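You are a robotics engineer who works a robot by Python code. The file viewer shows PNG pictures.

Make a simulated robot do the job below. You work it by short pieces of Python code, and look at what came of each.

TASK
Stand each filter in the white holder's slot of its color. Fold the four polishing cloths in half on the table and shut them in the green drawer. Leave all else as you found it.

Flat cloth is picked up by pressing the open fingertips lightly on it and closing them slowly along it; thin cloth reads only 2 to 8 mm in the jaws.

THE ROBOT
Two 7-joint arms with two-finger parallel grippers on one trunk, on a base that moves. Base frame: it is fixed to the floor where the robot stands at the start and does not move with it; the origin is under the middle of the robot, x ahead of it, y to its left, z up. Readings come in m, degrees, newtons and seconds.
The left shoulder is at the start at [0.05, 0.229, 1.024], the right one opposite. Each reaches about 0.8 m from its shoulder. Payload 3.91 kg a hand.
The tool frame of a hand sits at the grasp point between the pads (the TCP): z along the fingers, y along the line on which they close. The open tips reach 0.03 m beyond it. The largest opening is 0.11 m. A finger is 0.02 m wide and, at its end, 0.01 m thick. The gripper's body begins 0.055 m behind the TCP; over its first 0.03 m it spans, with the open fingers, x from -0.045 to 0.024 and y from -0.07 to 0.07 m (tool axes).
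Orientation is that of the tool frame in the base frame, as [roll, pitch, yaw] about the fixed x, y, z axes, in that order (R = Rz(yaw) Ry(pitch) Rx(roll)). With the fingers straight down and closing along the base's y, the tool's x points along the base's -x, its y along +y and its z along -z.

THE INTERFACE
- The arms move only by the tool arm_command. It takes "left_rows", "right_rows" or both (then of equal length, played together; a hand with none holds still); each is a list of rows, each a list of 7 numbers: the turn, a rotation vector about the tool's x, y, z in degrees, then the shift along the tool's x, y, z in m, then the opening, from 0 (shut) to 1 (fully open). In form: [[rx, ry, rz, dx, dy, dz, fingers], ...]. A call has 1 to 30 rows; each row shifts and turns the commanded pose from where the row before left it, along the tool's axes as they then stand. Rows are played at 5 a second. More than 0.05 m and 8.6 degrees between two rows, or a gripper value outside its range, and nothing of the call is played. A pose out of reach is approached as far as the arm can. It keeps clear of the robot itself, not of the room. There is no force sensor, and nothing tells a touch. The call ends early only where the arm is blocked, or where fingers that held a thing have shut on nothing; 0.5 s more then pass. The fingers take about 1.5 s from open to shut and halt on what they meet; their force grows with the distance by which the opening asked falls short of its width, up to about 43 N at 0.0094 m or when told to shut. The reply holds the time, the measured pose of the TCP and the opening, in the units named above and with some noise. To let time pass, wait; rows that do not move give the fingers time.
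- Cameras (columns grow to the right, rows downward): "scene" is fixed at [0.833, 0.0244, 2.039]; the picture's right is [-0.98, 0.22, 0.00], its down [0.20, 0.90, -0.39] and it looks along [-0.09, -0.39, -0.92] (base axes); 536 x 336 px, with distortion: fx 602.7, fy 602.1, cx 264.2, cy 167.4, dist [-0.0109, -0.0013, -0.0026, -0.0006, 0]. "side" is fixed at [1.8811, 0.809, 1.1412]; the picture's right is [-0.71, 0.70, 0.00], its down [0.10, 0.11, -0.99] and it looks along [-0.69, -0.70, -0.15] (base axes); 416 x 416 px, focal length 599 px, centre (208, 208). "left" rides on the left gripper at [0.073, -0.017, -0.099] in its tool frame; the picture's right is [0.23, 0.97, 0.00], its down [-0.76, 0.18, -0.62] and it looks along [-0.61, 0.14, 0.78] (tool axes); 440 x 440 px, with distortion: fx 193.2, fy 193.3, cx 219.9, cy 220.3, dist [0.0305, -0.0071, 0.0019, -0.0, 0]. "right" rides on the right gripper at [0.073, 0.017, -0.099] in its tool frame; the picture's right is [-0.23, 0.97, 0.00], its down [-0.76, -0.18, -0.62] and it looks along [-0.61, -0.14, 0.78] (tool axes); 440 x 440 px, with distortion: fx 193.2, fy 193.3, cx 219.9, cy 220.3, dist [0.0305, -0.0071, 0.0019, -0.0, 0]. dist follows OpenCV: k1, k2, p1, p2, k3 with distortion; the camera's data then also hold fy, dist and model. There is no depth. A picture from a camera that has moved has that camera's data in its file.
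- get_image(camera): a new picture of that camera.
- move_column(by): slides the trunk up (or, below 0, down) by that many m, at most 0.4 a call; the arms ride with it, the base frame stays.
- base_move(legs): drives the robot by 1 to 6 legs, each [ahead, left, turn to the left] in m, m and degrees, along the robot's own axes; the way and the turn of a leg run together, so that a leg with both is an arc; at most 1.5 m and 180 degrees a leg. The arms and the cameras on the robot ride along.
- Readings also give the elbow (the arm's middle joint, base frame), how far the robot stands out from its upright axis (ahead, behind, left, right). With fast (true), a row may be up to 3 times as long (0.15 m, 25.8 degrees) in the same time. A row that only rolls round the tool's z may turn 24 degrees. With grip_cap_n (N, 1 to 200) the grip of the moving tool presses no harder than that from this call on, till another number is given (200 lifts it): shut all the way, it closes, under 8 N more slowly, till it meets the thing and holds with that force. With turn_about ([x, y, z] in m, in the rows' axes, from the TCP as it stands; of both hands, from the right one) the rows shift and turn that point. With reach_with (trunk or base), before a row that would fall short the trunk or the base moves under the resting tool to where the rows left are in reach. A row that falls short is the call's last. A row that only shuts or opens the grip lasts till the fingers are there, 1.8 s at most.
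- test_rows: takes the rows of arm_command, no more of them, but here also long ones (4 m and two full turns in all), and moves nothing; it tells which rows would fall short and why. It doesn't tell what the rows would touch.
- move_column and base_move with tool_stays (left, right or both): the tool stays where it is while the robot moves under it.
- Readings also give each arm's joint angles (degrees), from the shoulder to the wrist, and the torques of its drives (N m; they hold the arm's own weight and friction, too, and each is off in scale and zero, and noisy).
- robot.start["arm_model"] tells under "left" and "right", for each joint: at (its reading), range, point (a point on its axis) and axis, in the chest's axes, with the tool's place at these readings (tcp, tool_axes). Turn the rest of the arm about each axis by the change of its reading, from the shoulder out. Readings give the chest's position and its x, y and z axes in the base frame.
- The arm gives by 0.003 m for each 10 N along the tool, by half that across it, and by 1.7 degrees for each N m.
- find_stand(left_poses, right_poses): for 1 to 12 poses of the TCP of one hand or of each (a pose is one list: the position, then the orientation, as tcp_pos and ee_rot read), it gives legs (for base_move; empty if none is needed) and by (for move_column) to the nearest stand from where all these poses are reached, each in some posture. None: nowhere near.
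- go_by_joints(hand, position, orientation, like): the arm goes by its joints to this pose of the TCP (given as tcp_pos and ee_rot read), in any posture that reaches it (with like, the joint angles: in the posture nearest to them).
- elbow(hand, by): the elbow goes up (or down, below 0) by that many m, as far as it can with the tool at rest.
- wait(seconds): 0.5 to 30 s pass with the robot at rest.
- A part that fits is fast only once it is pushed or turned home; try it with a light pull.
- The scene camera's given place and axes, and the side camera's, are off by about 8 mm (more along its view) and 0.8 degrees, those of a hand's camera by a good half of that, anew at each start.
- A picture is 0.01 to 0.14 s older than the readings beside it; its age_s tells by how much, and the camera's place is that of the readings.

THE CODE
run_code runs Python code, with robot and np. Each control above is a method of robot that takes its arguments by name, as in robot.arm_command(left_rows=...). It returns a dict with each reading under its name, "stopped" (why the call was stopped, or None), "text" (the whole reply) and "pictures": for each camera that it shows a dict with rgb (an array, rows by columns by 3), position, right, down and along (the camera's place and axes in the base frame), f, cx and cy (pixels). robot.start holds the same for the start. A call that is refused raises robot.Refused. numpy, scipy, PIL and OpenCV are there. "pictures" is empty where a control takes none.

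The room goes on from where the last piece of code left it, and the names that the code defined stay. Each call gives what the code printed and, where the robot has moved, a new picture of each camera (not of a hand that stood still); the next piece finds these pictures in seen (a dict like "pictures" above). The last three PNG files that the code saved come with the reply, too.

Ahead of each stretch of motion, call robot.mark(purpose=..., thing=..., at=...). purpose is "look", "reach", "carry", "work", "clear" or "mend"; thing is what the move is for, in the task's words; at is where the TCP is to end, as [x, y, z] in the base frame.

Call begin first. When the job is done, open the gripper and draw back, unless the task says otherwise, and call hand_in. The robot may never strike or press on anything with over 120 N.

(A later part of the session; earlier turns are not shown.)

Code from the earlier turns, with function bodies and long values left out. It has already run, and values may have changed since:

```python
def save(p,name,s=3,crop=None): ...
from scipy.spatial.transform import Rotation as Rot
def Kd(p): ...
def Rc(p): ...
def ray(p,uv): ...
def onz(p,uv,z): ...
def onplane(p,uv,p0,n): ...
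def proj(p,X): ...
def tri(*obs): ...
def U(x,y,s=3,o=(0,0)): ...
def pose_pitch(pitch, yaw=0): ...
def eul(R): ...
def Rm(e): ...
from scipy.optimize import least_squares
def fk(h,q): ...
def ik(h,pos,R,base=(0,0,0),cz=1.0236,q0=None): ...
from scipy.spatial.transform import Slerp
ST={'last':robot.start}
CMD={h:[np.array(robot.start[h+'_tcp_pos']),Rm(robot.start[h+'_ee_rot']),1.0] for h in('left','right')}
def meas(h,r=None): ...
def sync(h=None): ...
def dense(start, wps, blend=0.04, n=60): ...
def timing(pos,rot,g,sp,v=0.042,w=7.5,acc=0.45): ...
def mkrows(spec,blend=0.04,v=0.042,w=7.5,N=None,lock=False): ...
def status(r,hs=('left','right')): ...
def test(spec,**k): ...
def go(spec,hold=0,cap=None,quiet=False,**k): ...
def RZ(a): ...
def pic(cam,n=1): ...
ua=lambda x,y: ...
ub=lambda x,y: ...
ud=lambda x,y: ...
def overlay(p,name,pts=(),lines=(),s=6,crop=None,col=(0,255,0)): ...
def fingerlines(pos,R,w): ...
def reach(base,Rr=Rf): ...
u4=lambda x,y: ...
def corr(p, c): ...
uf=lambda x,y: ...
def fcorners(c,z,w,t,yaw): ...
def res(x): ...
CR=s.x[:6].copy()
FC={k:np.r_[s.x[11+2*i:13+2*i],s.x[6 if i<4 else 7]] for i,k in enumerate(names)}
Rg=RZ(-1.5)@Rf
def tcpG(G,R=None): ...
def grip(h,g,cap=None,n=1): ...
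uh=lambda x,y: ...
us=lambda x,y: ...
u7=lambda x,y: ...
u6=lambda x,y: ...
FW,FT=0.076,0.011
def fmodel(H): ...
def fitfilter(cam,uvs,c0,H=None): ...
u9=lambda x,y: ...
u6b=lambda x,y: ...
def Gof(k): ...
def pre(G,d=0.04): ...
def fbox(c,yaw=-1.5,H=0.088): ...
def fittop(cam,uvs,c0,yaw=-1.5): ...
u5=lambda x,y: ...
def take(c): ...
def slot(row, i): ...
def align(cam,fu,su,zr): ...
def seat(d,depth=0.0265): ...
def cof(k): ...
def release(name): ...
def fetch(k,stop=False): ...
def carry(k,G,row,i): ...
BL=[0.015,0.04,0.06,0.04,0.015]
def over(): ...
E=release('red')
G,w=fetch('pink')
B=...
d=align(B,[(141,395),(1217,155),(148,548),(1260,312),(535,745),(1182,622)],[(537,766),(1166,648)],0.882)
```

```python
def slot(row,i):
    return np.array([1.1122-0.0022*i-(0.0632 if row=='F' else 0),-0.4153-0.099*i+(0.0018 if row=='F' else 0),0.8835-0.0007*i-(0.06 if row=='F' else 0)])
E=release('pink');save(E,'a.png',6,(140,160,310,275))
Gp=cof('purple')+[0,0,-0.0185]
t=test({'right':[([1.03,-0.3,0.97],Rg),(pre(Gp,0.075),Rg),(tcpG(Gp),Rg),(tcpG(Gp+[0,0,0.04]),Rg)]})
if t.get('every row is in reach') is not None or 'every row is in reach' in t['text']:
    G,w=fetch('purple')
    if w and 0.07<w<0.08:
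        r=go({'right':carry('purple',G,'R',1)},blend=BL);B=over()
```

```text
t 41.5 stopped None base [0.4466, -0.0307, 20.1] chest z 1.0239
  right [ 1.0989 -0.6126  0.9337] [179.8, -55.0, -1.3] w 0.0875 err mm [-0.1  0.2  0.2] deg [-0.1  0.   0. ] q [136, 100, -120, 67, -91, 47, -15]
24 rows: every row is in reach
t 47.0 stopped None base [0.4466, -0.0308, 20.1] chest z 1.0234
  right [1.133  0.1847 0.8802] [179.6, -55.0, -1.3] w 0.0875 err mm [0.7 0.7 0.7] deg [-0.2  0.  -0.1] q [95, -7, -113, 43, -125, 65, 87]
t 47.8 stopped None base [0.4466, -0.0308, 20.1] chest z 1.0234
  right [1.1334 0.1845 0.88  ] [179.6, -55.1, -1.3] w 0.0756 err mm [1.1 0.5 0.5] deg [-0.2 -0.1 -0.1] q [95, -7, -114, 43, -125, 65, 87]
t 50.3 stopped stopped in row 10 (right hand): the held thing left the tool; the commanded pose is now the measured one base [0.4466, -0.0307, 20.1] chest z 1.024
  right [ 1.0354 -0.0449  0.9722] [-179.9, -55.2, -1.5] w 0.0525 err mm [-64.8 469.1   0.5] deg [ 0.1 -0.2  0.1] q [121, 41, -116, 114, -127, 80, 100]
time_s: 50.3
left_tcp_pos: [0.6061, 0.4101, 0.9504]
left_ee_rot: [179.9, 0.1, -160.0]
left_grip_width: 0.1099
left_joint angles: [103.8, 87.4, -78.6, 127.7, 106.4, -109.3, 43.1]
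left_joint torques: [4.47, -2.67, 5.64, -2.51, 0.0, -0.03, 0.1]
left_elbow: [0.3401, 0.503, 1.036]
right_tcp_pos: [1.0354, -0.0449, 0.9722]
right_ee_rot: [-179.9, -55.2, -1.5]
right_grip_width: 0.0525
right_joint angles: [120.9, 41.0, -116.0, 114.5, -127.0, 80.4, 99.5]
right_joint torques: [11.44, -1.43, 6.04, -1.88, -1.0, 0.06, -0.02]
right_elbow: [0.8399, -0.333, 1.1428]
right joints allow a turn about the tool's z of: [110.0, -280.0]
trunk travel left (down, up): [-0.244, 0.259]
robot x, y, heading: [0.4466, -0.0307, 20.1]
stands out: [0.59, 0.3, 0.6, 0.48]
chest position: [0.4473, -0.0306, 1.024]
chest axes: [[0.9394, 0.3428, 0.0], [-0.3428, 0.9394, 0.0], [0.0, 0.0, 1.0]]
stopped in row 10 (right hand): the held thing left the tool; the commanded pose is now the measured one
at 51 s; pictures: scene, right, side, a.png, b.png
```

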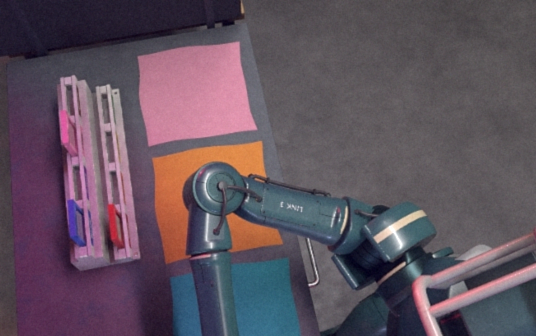

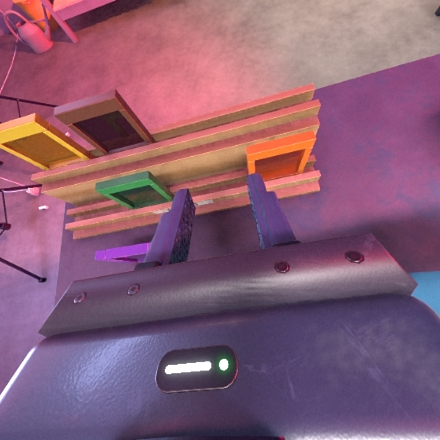

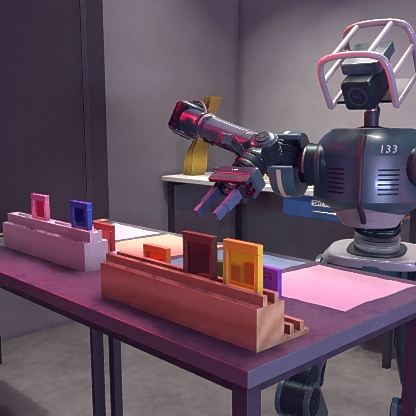

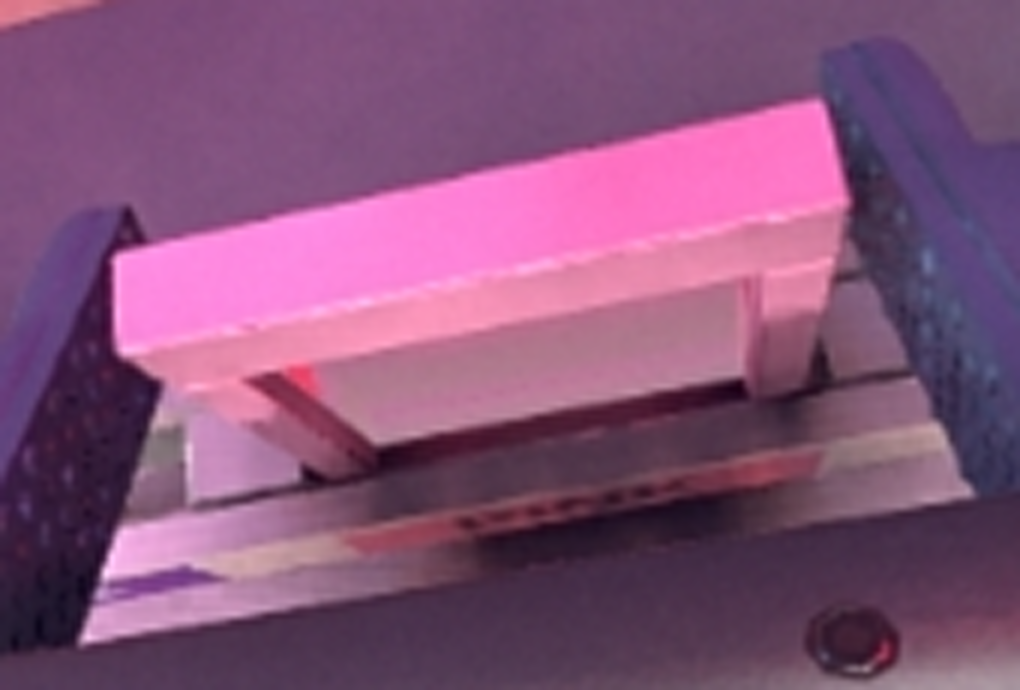

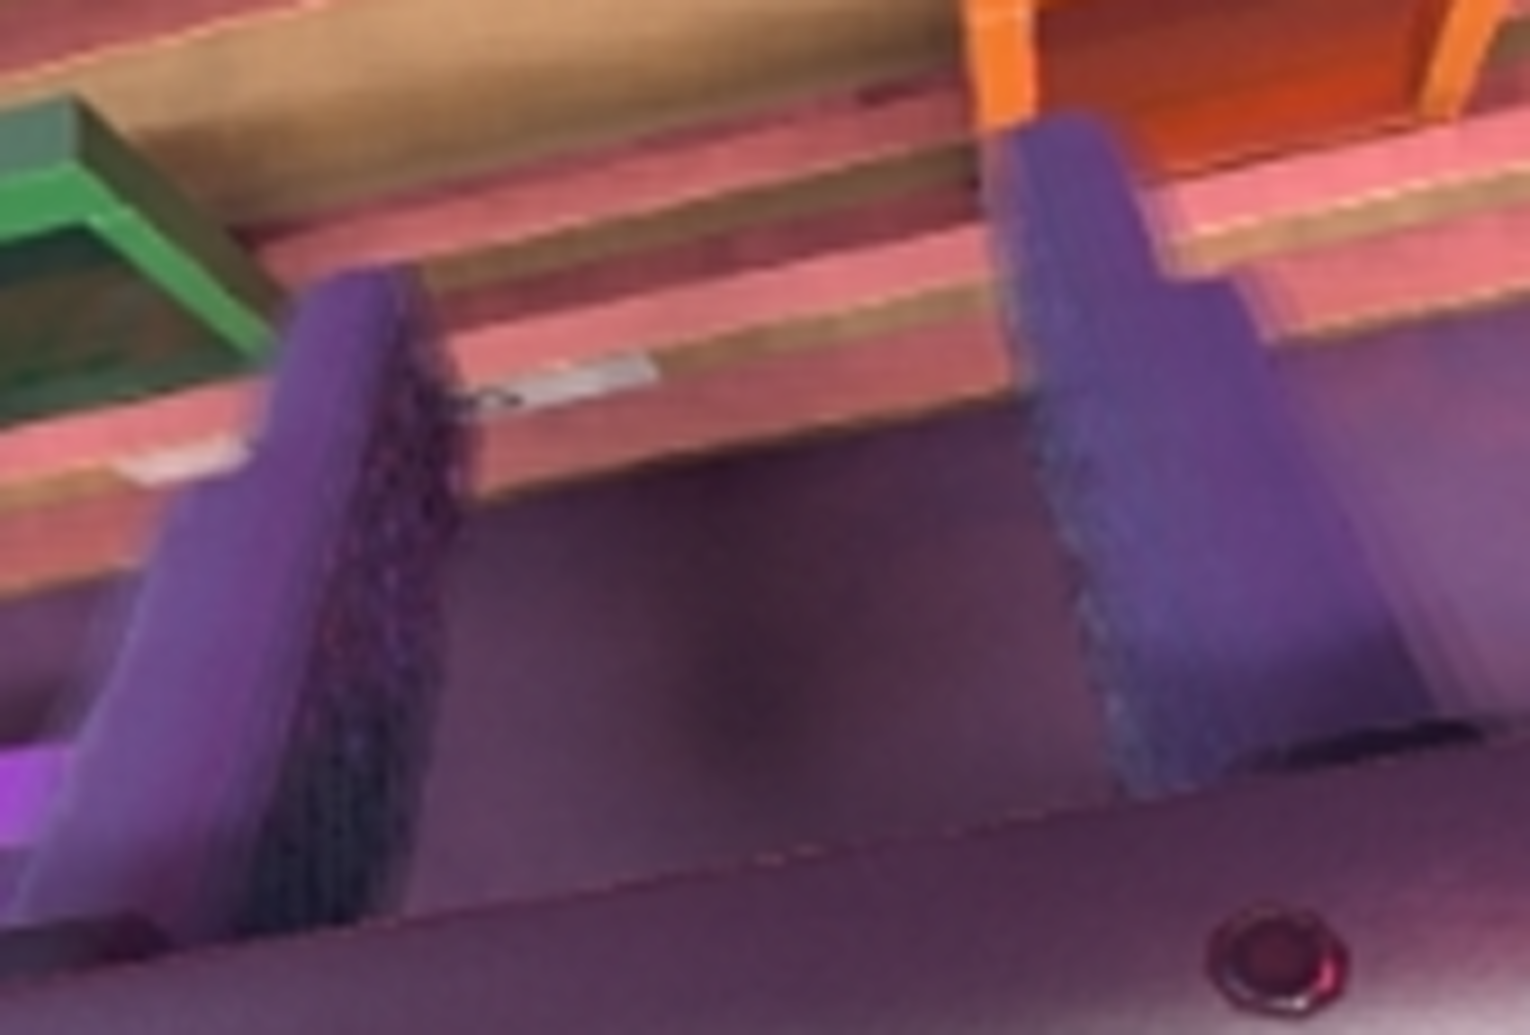

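```python
r=robot.get_image(camera='right');print(r['text'])
B=corr(pic('right',4),CR);D2=pic('side',3)
save(B,'a.png',7,(10,80,230,290));save(D2,'b.png',7,(170,215,330,360))
```

```text
taken
at 52 s; pictures: a.png, b.png
```

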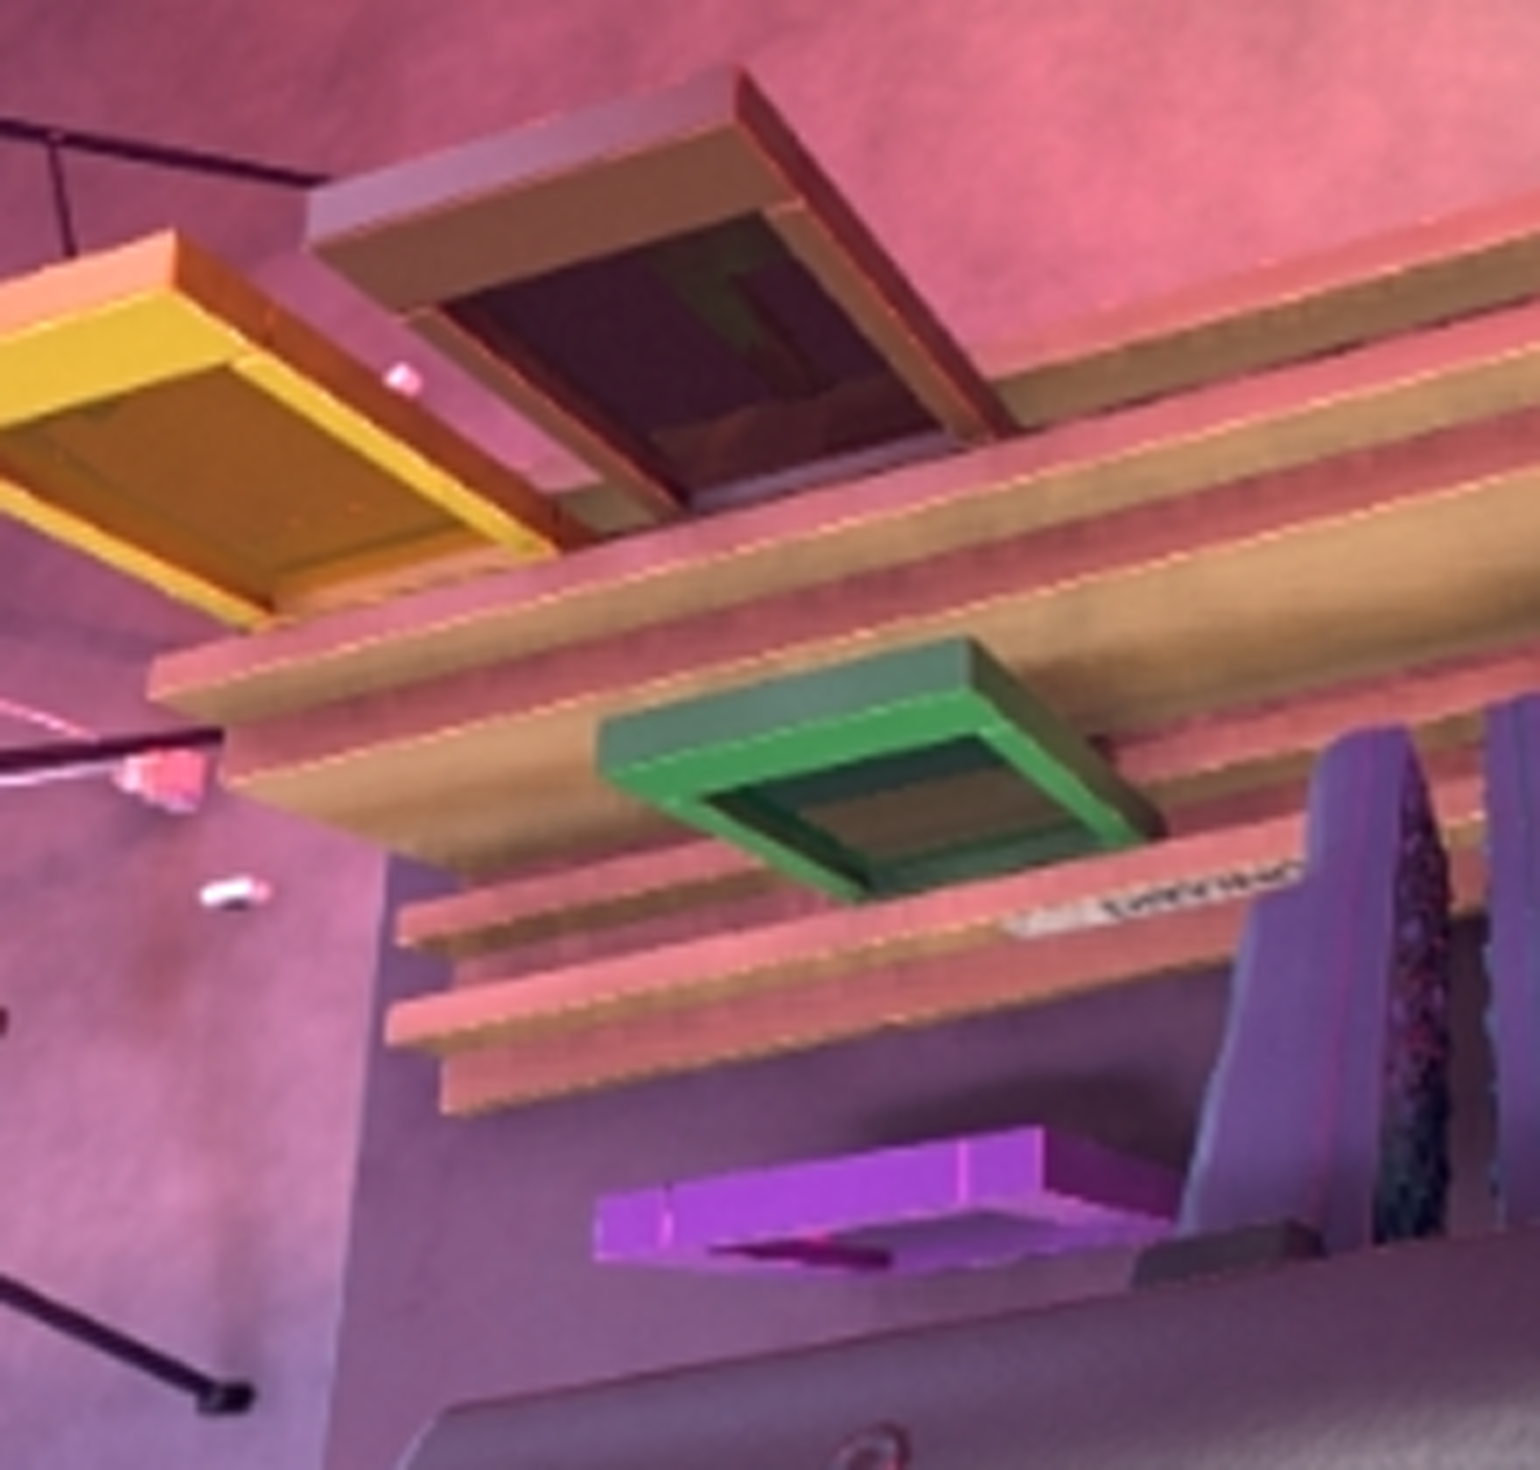

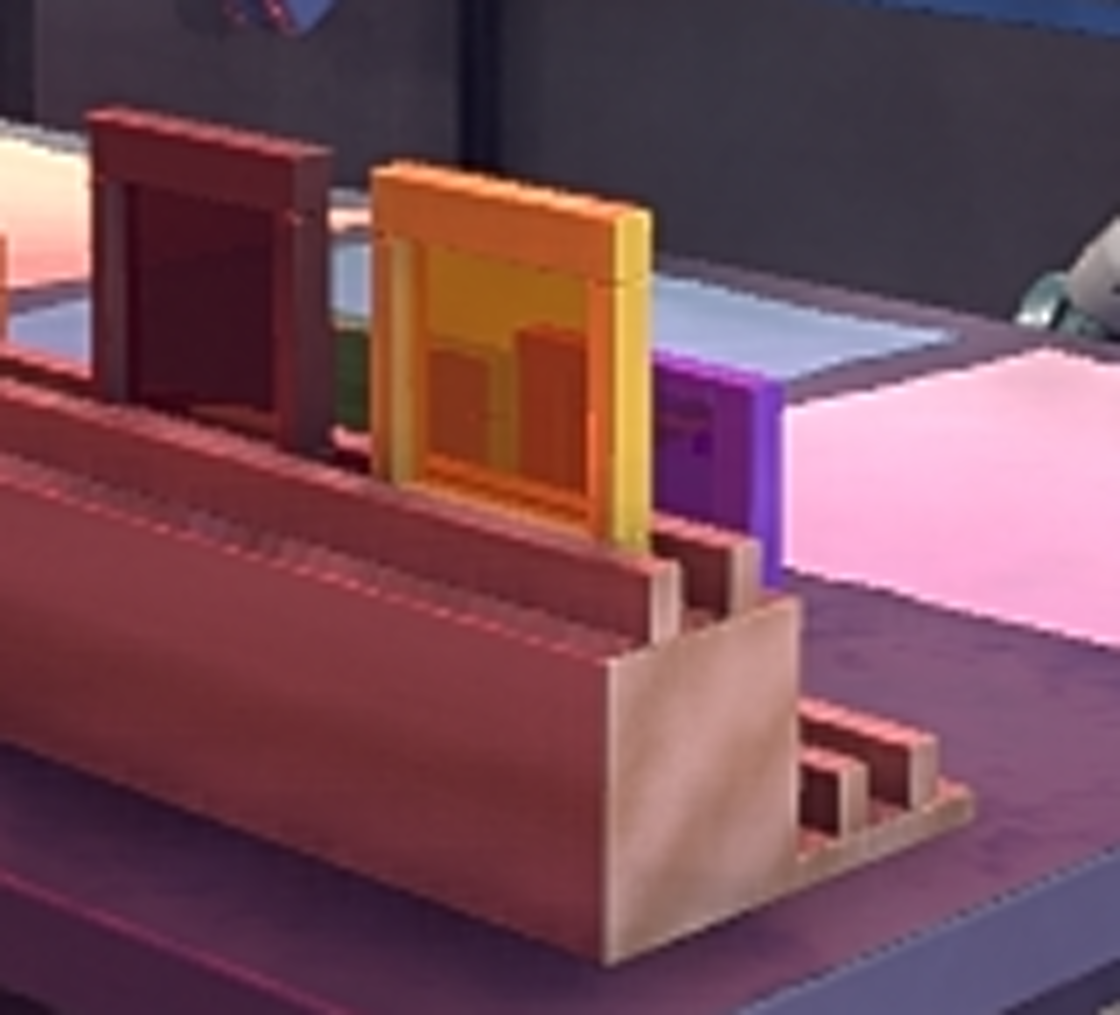

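```python
r=robot.wait(seconds=0.5);ST['last']=r;sync();status(r)
u=lambda x,y:U(x,y,7,(10,80))
print('brown',fittop(B,[u(308,194),u(738,65),u(305,247),u(737,120)],FC['brown']),cof('brown'))
print('green',fittop(B,[u(600,718),u(970,635),u(600,772),u(968,683)],FC['green']),cof('green'))
uv=[u(598,1198),u(1043,1124),u(594,1259),u(1040,1190)]
for z in (0.868,0.871,0.874):
    X=np.array([onz(B,q,z) for q in uv]);print(z,X.mean(0),'len',(X[0]+X[2]-X[1]-X[3])[:2]/2,'t',(X[0]+X[1]-X[2]-X[3])[:2]/2,'bottom FL',onz(B,u(888,1277),z-0.076),X[2])
print('plate corner',onz(B,u(441,1108),0.8025),'rail',onz(B,u(386,1042),0.818))
```

```text
t 52.4 stopped None base [0.4466, -0.0308, 20.1] chest z 1.024
  left [0.6062 0.41   0.9504] [179.9, 0.1, -160.0] w 0.1099 err mm [0. 0. 0.] deg [0. 0. 0.] q [104, 87, -79, 128, 106, -109, 43]
  right [ 1.0354 -0.045   0.9724] [-179.9, -55.3, -1.5] w 0.0 err mm [0. 0. 0.] deg [0. 0. 0.] q [121, 41, -116, 114, -127, 80, 100]
brown (array([1.2049, 0.0845, 0.9501]), array([ 0.3, -0. , -0. , -0.1, -0.3,  0.2, -0. , -0.1])) [1.2047 0.0811 0.9498]
green (array([1.1423, 0.0874, 0.8877]), array([ 0.2,  0.2, -0.3, -0.3, -0.2, -0.2,  0.3,  0.3])) [1.1392 0.0837 0.8911]
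0.868 [1.0533 0.0965 0.868 ] len [0.0042 0.089 ] t [ 0.0115 -0.0009] bottom FL [1.049  0.1319 0.792 ] [1.0498 0.1412 0.868 ]
0.871 [1.0526 0.0944 0.871 ] len [0.0041 0.0878] t [ 0.0114 -0.0009] bottom FL [1.0485 0.13   0.795 ] [1.049  0.1385 0.871 ]
0.874 [1.0518 0.0922 0.874 ] len [0.0041 0.0866] t [ 0.0112 -0.0009] bottom FL [1.048 0.128 0.798] [1.0483 0.1357 0.874 ]
plate corner [1.1124 0.2465 0.8025] rail [1.1264 0.2467 0.818 ]
at 52 s; pictures: scene, right, side
```

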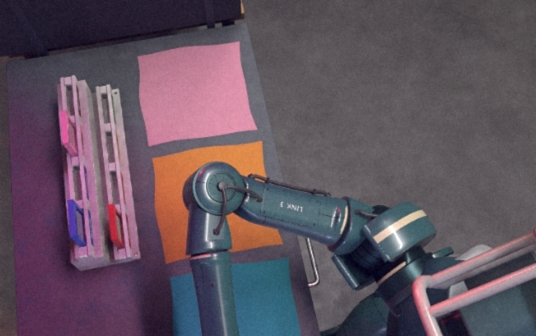

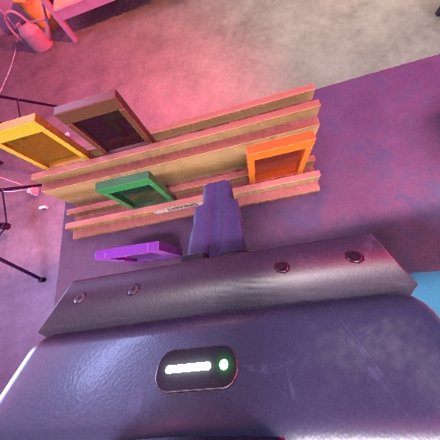

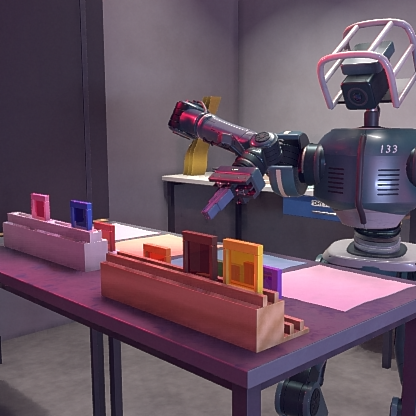

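```python
PUR=np.array([1.0526,0.0935,0.871])
G=cof('orange')+[0,0,-0.0185]
robot.mark(purpose='reach',thing='orange filter',at=tcpG(G).tolist())
CMD['right'][2]=0.6
r=go({'right':[(pre(G,0.085)+[0,0.02,0],Rg,0.8),(pre(G,0.04),Rg,0.8,0.02),(pre(G,0.035),Rg,0.8,0.004),(tcpG(G),Rg,0.8,0.015)]},blend=[0.03,0.002,0.002],v=0.025,cap=40)
if r['right_grip_width']>0.084 and not r['stopped']:
    r=grip('right',0.0,cap=40);w=r['right_grip_width']
    B=corr(pic('right',2),CR);save(B,'a.png',6,(140,160,310,275))
    if 0.07<w<0.08:
        r=go({'right':carry('orange',G,'F',1)},blend=BL,v=0.036);B=over()
```

```text
t 55.2 stopped None base [0.4466, -0.0308, 20.1] chest z 1.0247
  right [ 1.1249 -0.1169  0.8794] [179.8, -54.8, -1.4] w 0.0878 err mm [ 0.6 -0.4 -0.1] deg [-0.1  0.2 -0.1] q [109, 49, -122, 102, -140, 62, 95]
t 56.2 stopped None base [0.4466, -0.0308, 20.1] chest z 1.0247
  right [ 1.1247 -0.1167  0.8792] [179.7, -54.8, -1.2] w 0.0752 err mm [ 0.4 -0.2 -0.3] deg [-0.2  0.2  0.1] q [109, 49, -122, 102, -140, 62, 95]
t 60.4 stopped None base [0.4466, -0.0308, 20.1] chest z 1.0235
  right [ 1.0373 -0.5128  0.9119] [179.6, -55.1, -1.3] w 0.0752 err mm [ 0.3 -0.6  0.2] deg [-0.2 -0.1 -0.1] q [137, 117, -117, 102, -115, 55, 10]
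at 60 s; pictures: scene, right, side, a.png, b.png
```

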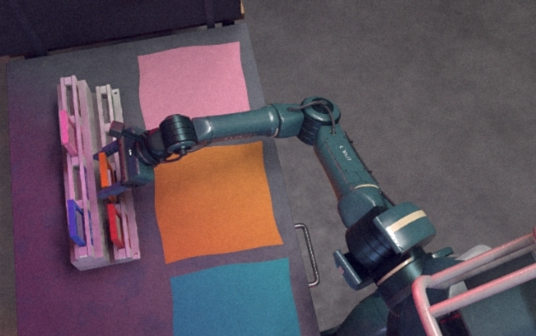

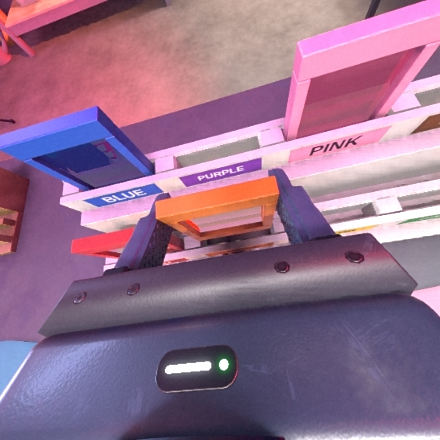

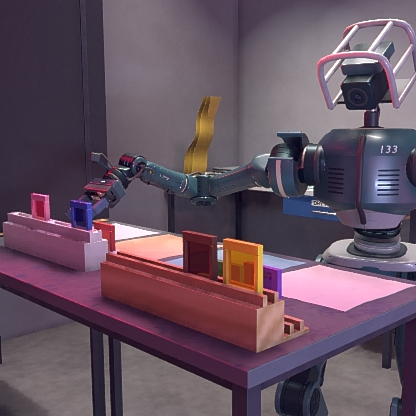

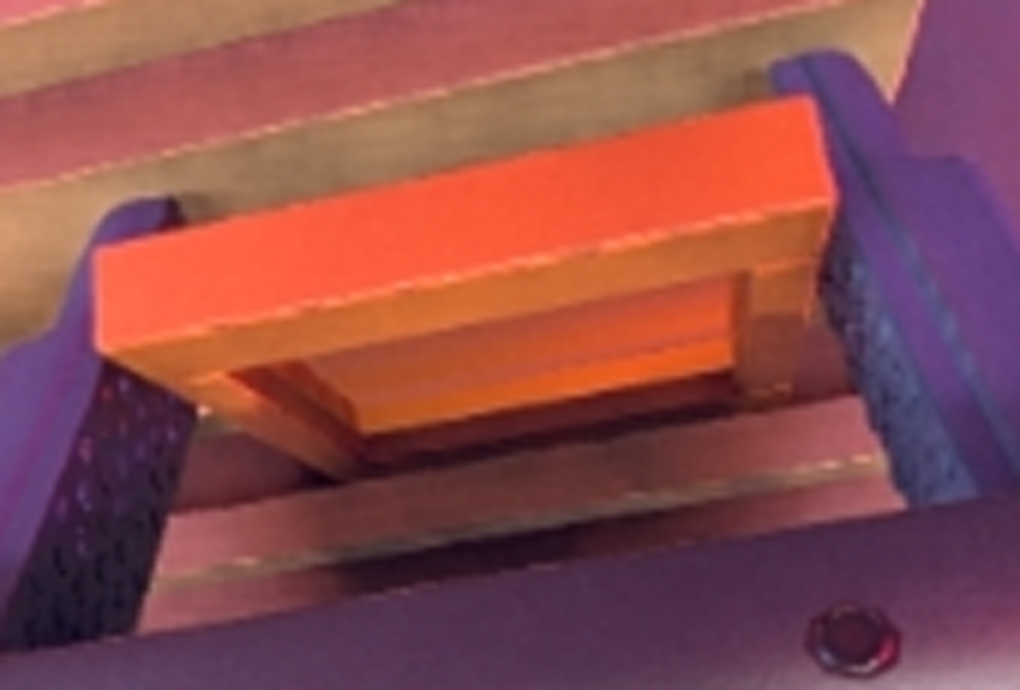

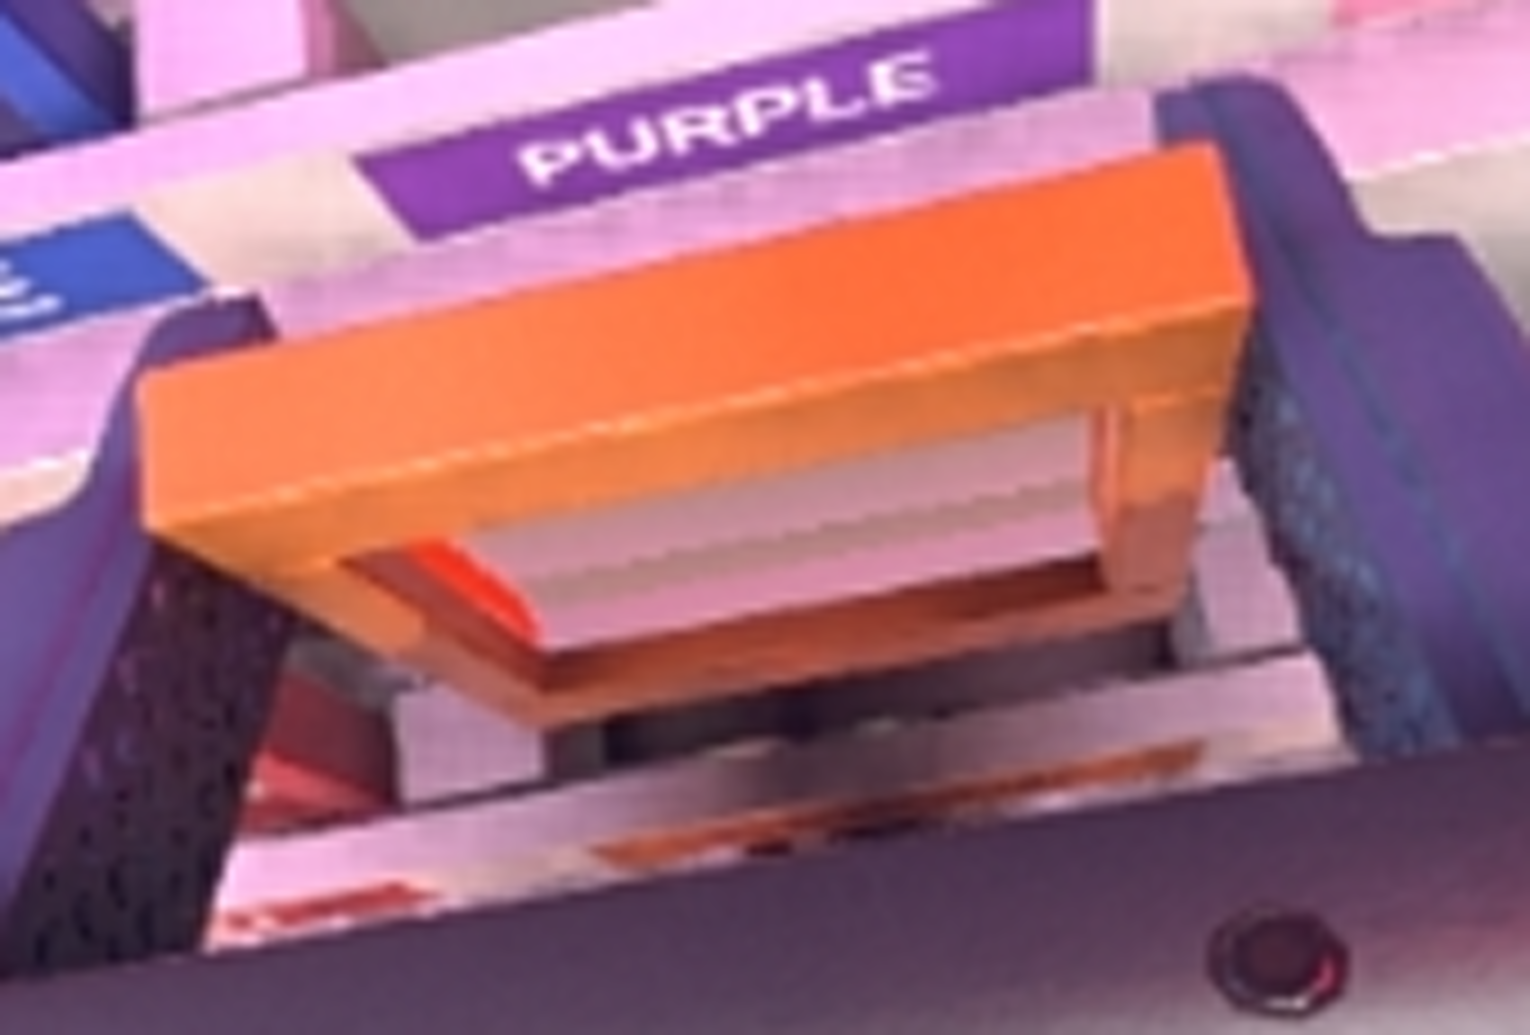

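```python
BO=B
d=align(B,[(137,375),(1215,140),(147,527),(1252,297),(528,728),(1176,606)],[(547,782),(1178,668)],0.823)
if np.abs(d[:2]).max()<0.0045:
    B2=seat(d,0.0245);save(B2,'a.png',7,(140,160,310,275))
def Rside(t,yaw):
    # tool tilted t deg from straight down toward +y, closing along x, camera toward +y/up
    t=np.radians(t);z=np.array([0,np.sin(t),-np.cos(t)]);y=np.array([1.,0,0]);x=np.cross(y,z)
    return RZ(yaw)@np.c_[x,y,z]
base=ST['last']['robot x, y, heading'];q=np.array(ST['last']['right_joint angles'])
for p,R in [([1.049,0.005,0.869],Rside(65,-2.7)),([1.051,0.05,0.848],Rside(65,-2.7)),([1.03,-0.2,1.0],Rside(20,-2)),([1.11,-0.51,0.99],Rside(-25,-1.3)),([1.11,-0.51,0.943],Rside(-25,-1.3))]:
    q,e=ik('right',p,R,base,q0=q);print(p,round(e,1),q.round(0))
```

```text
filter top [ 1.0468 -0.5129  0.9228] rot [-0.3 -0.1 -1.4] res 0.5 bottom [ 1.047  -0.5134  0.8348] slot [ 1.044  -0.5123  0.823 ] len [0.0015 0.0771]
offset mm [ -3.    1.1 -11.8]
t 61.7 stopped None base [0.4466, -0.0308, 20.1] chest z 1.0248
  right [ 1.0349 -0.5124  0.8757] [179.2, -55.4, -0.7] w 0.0752 err mm [ 0.9 -1.2  0.4] deg [-0.5 -0.4  0.1] q [137, 120, -122, 102, -118, 50, 9]
[1.049, 0.005, 0.869] 0.0 [ 73.  53. -78.  84. -45.  42. -64.]
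[1.051, 0.05, 0.848] 0.0 [ 72.  46. -80.  80. -47.  38. -64.]
[1.03, -0.2, 1.0] 0.0 [106.  64. -84.  83. -70.  97. -44.]
[1.11, -0.51, 0.99] 0.0 [ 115.   56. -110.   36. -108.  101.  -95.]
[1.11, -0.51, 0.943] 0.0 [ 111.   60. -110.   42. -107.   97.  -90.]
at 62 s; pictures: scene, right, side, a.png
```

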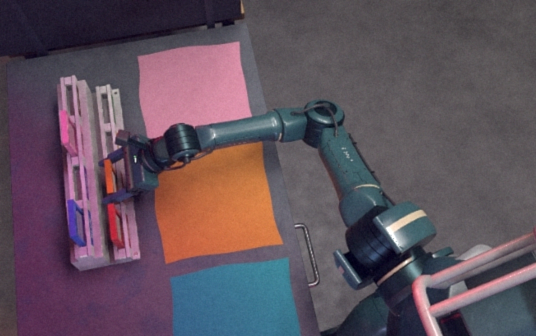

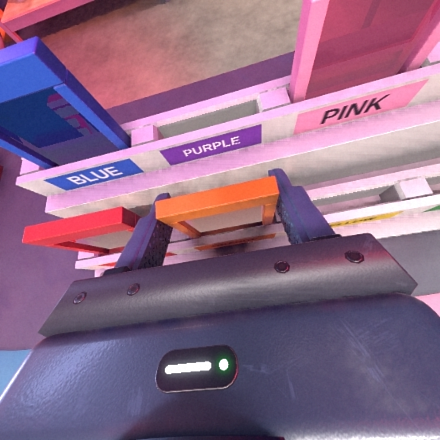

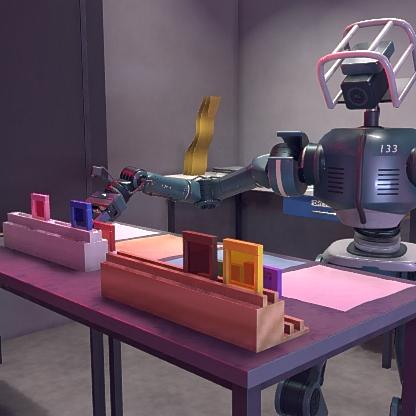

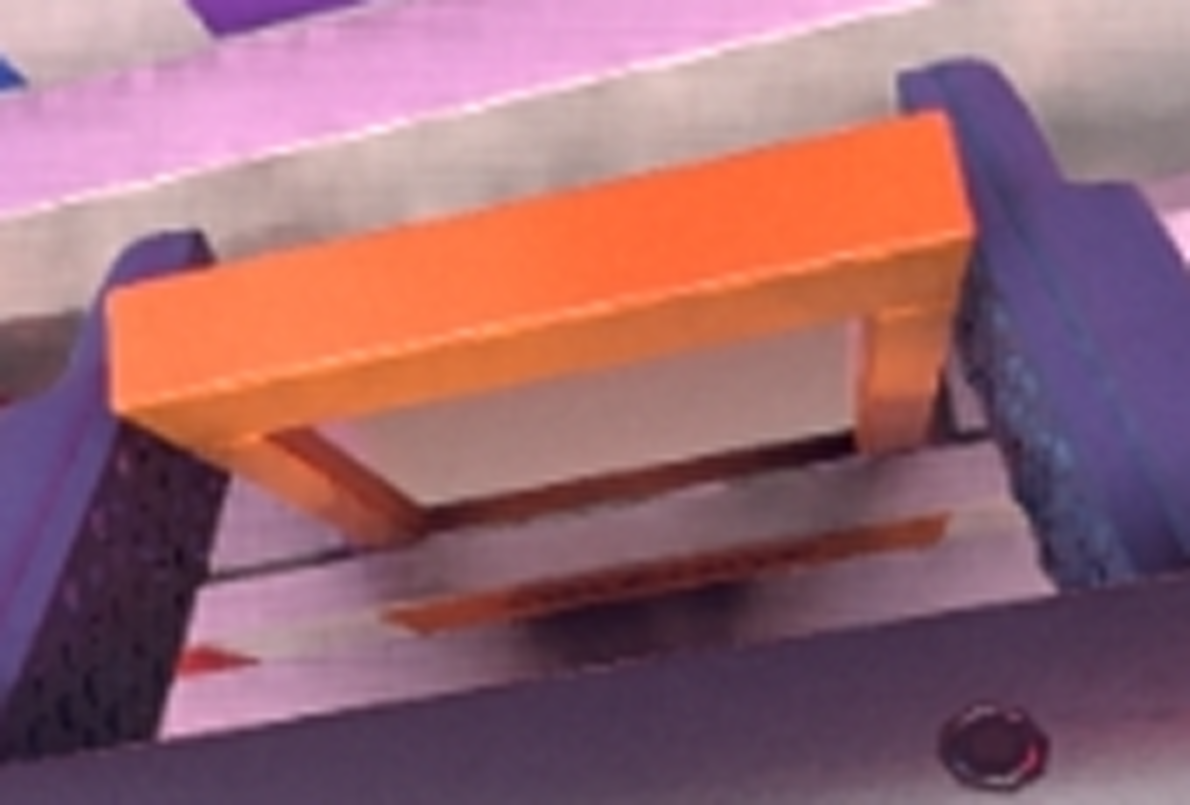

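```python
E=release('orange');save(E,'a.png',6,(140,160,310,275))
Rp=Rside(65,-2.7);zp=Rp[:,2]
bar=PUR+RZ(-2.7)@np.array([0,-0.036,-0.026])
Tp=bar-0.008*zp;print(Tp)
p=CMD['right'][0]
Rh=Slerp([0,1],Rot.from_matrix([Rg,Rp]))(0.45).as_matrix()
wp=[(p-0.05*Rg[:,2],Rg,0.8,0.03),([0.985,-0.33,0.965],Rh,0.6),(Tp-0.14*zp+[0,0,0.01],Rp,0.42),(Tp-0.055*zp,Rp,0.4,0.03)]
t=test({'right':wp},blend=[0.02,0.06,0.04])
if 'every row is in reach' in t['text']:
    robot.mark(purpose='mend',thing='purple filter',at=Tp.tolist())
    r=go({'right':wp},blend=[0.02,0.06,0.04])
    B=corr(pic('right',4),CR)
    def pbox(c=PUR,yaw=-2.7):
        X=np.array([[sx*FT/2,sy*0.044,z] for z in(0,-0.076) for sx,sy in[(1,1),(1,-1),(-1,-1),(-1,1)]]);X=c+(RZ(yaw)@X.T).T
        return [X[[0,1,2,3,0]],X[[1,5,6,2]]]
    overlay(B,'b.png',lines=pbox(),s=6,crop=(110,70,330,280))
```

```text
t 62.3 stopped None base [0.4466, -0.0307, 20.1] chest z 1.0247
  right [ 1.0342 -0.5111  0.8746] [-179.8, -55.0, -1.5] w 0.0886 err mm [ 0.2  0.1 -0.7] deg [ 0.1 -0.   0.2] q [137, 120, -122, 102, -117, 50, 9]
[1.0506 0.0503 0.8484]
19 rows: every row is in reach
t 66.6 stopped None base [0.4466, -0.0308, 20.1] chest z 1.0244
  right [1.0476 0.001  0.8721] [-179.9, -65.0, 87.3] w 0.043 err mm [-0.6  0.5  0.5] deg [0.  0.  0.1] q [97, 53, -114, 85, -13, 35, -85]
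at 67 s; pictures: scene, right, side, a.png, b.png
```

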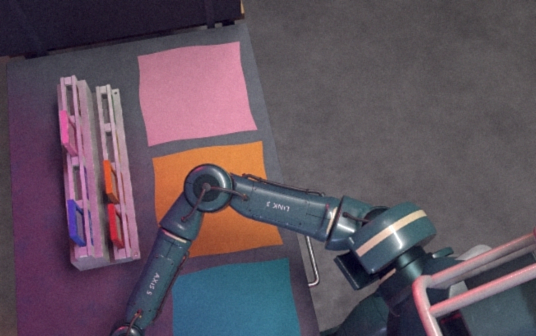

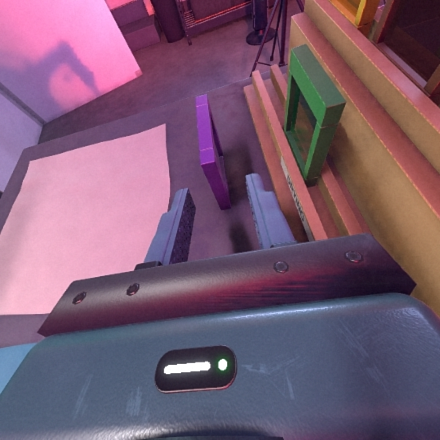

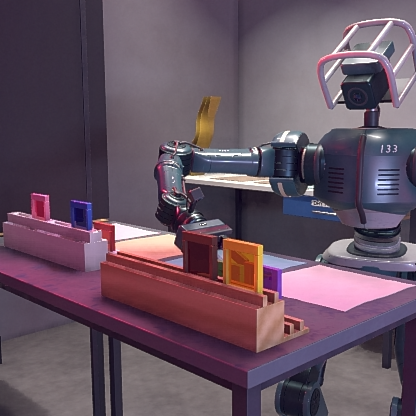

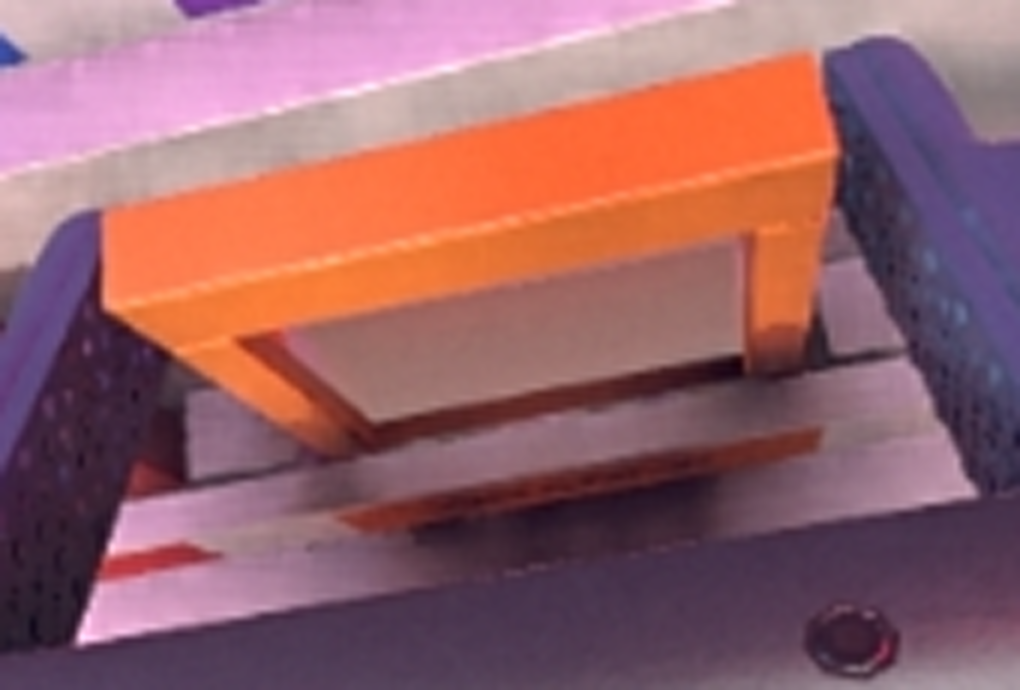

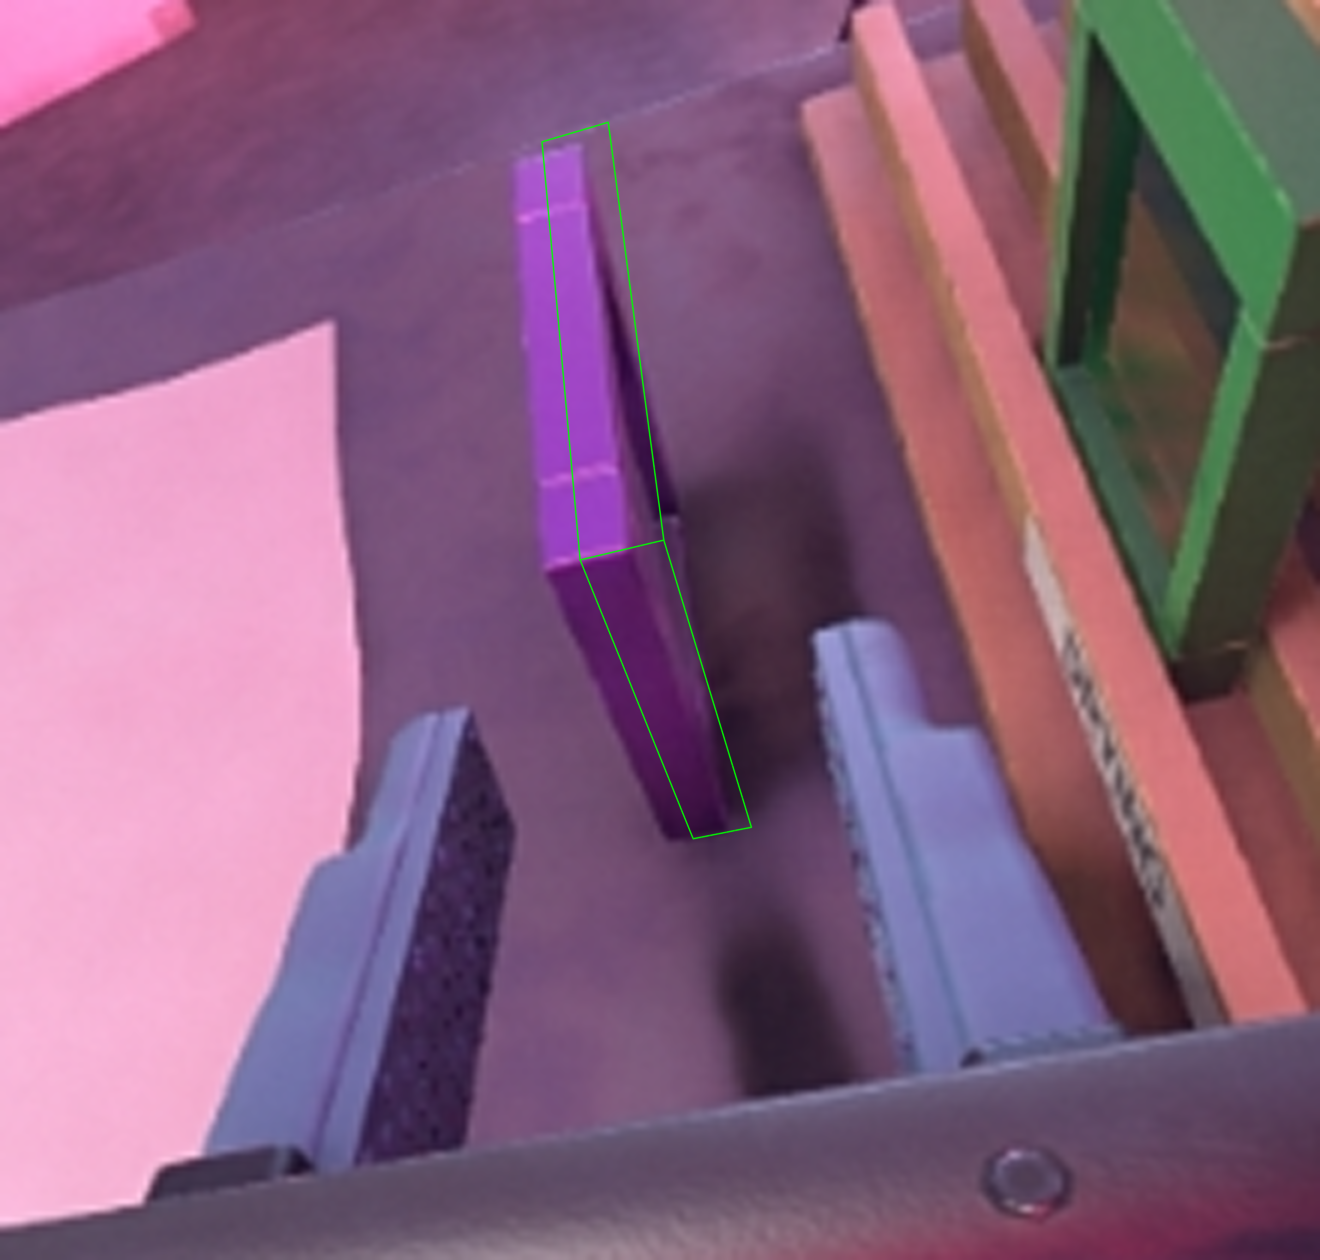

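```python
u=lambda x,y:U(x,y,6,(110,70))
PM=np.array([[FT/2,.044,0],[-FT/2,.044,0],[FT/2,-.044,0],[-FT/2,-.044,0],[FT/2,-.044,-.076],[-FT/2,-.044,-.076]])
uv=np.array([u(581,144),u(514,160),u(629,553),u(546,571),u(727,828),u(669,838)])
s=least_squares(lambda x:(proj(B,x[:3]+(RZ(x[3])@PM.T).T)-uv).ravel(),np.r_[PUR,-2.7],x_scale=[.001]*3+[1]);print(s.x,s.fun.round(1))
PUR2=s.x[:3];yawP=s.x[3]
Rp=Rside(65,yawP);zp=Rp[:,2]
bar=PUR2+RZ(yawP)@np.array([0,-0.036,-0.026]);Tp=bar-0.008*zp
r=go({'right':[(Tp-0.03*zp,Rp,0.33,0.02),(Tp,Rp,0.25,0.015)]},blend=0.01)
B1=corr(pic('right',2),CR);overlay(B1,'a.png',lines=pbox(PUR2,yawP),s=5,crop=(110,70,330,280))
r=grip('right',0.0,cap=40)
B2=corr(pic('right',3),CR);TP2=meas('right');overlay(B2,'b.png',lines=pbox(PUR2,yawP),s=6,crop=(110,70,330,280))
```

```text
[ 1.0475  0.0964  0.8676 -2.5225] [-0.2 -0.2  0.3  0.3 -0.1 -0.3  0.3 -0.1 -0.3  0.1 -0.1  0.3]
t 68.2 stopped None base [0.4466, -0.0308, 20.1] chest z 1.0244
  right [1.0453 0.0532 0.8449] [-179.9, -64.9, 87.5] w 0.0269 err mm [-0.3  0.  -0.1] deg [-0.1  0.   0.1] q [92, 45, -111, 82, -12, 30, -86]
t 69.0 stopped None base [0.4466, -0.0308, 20.1] chest z 1.0244
  right [1.0453 0.0532 0.845 ] [180.0, -64.9, 87.5] w 0.0112 err mm [-0.3  0.  -0. ] deg [-0.1  0.   0. ] q [92, 45, -111, 82, -12, 30, -86]
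at 69 s; pictures: scene, right, side, a.png, b.png
```

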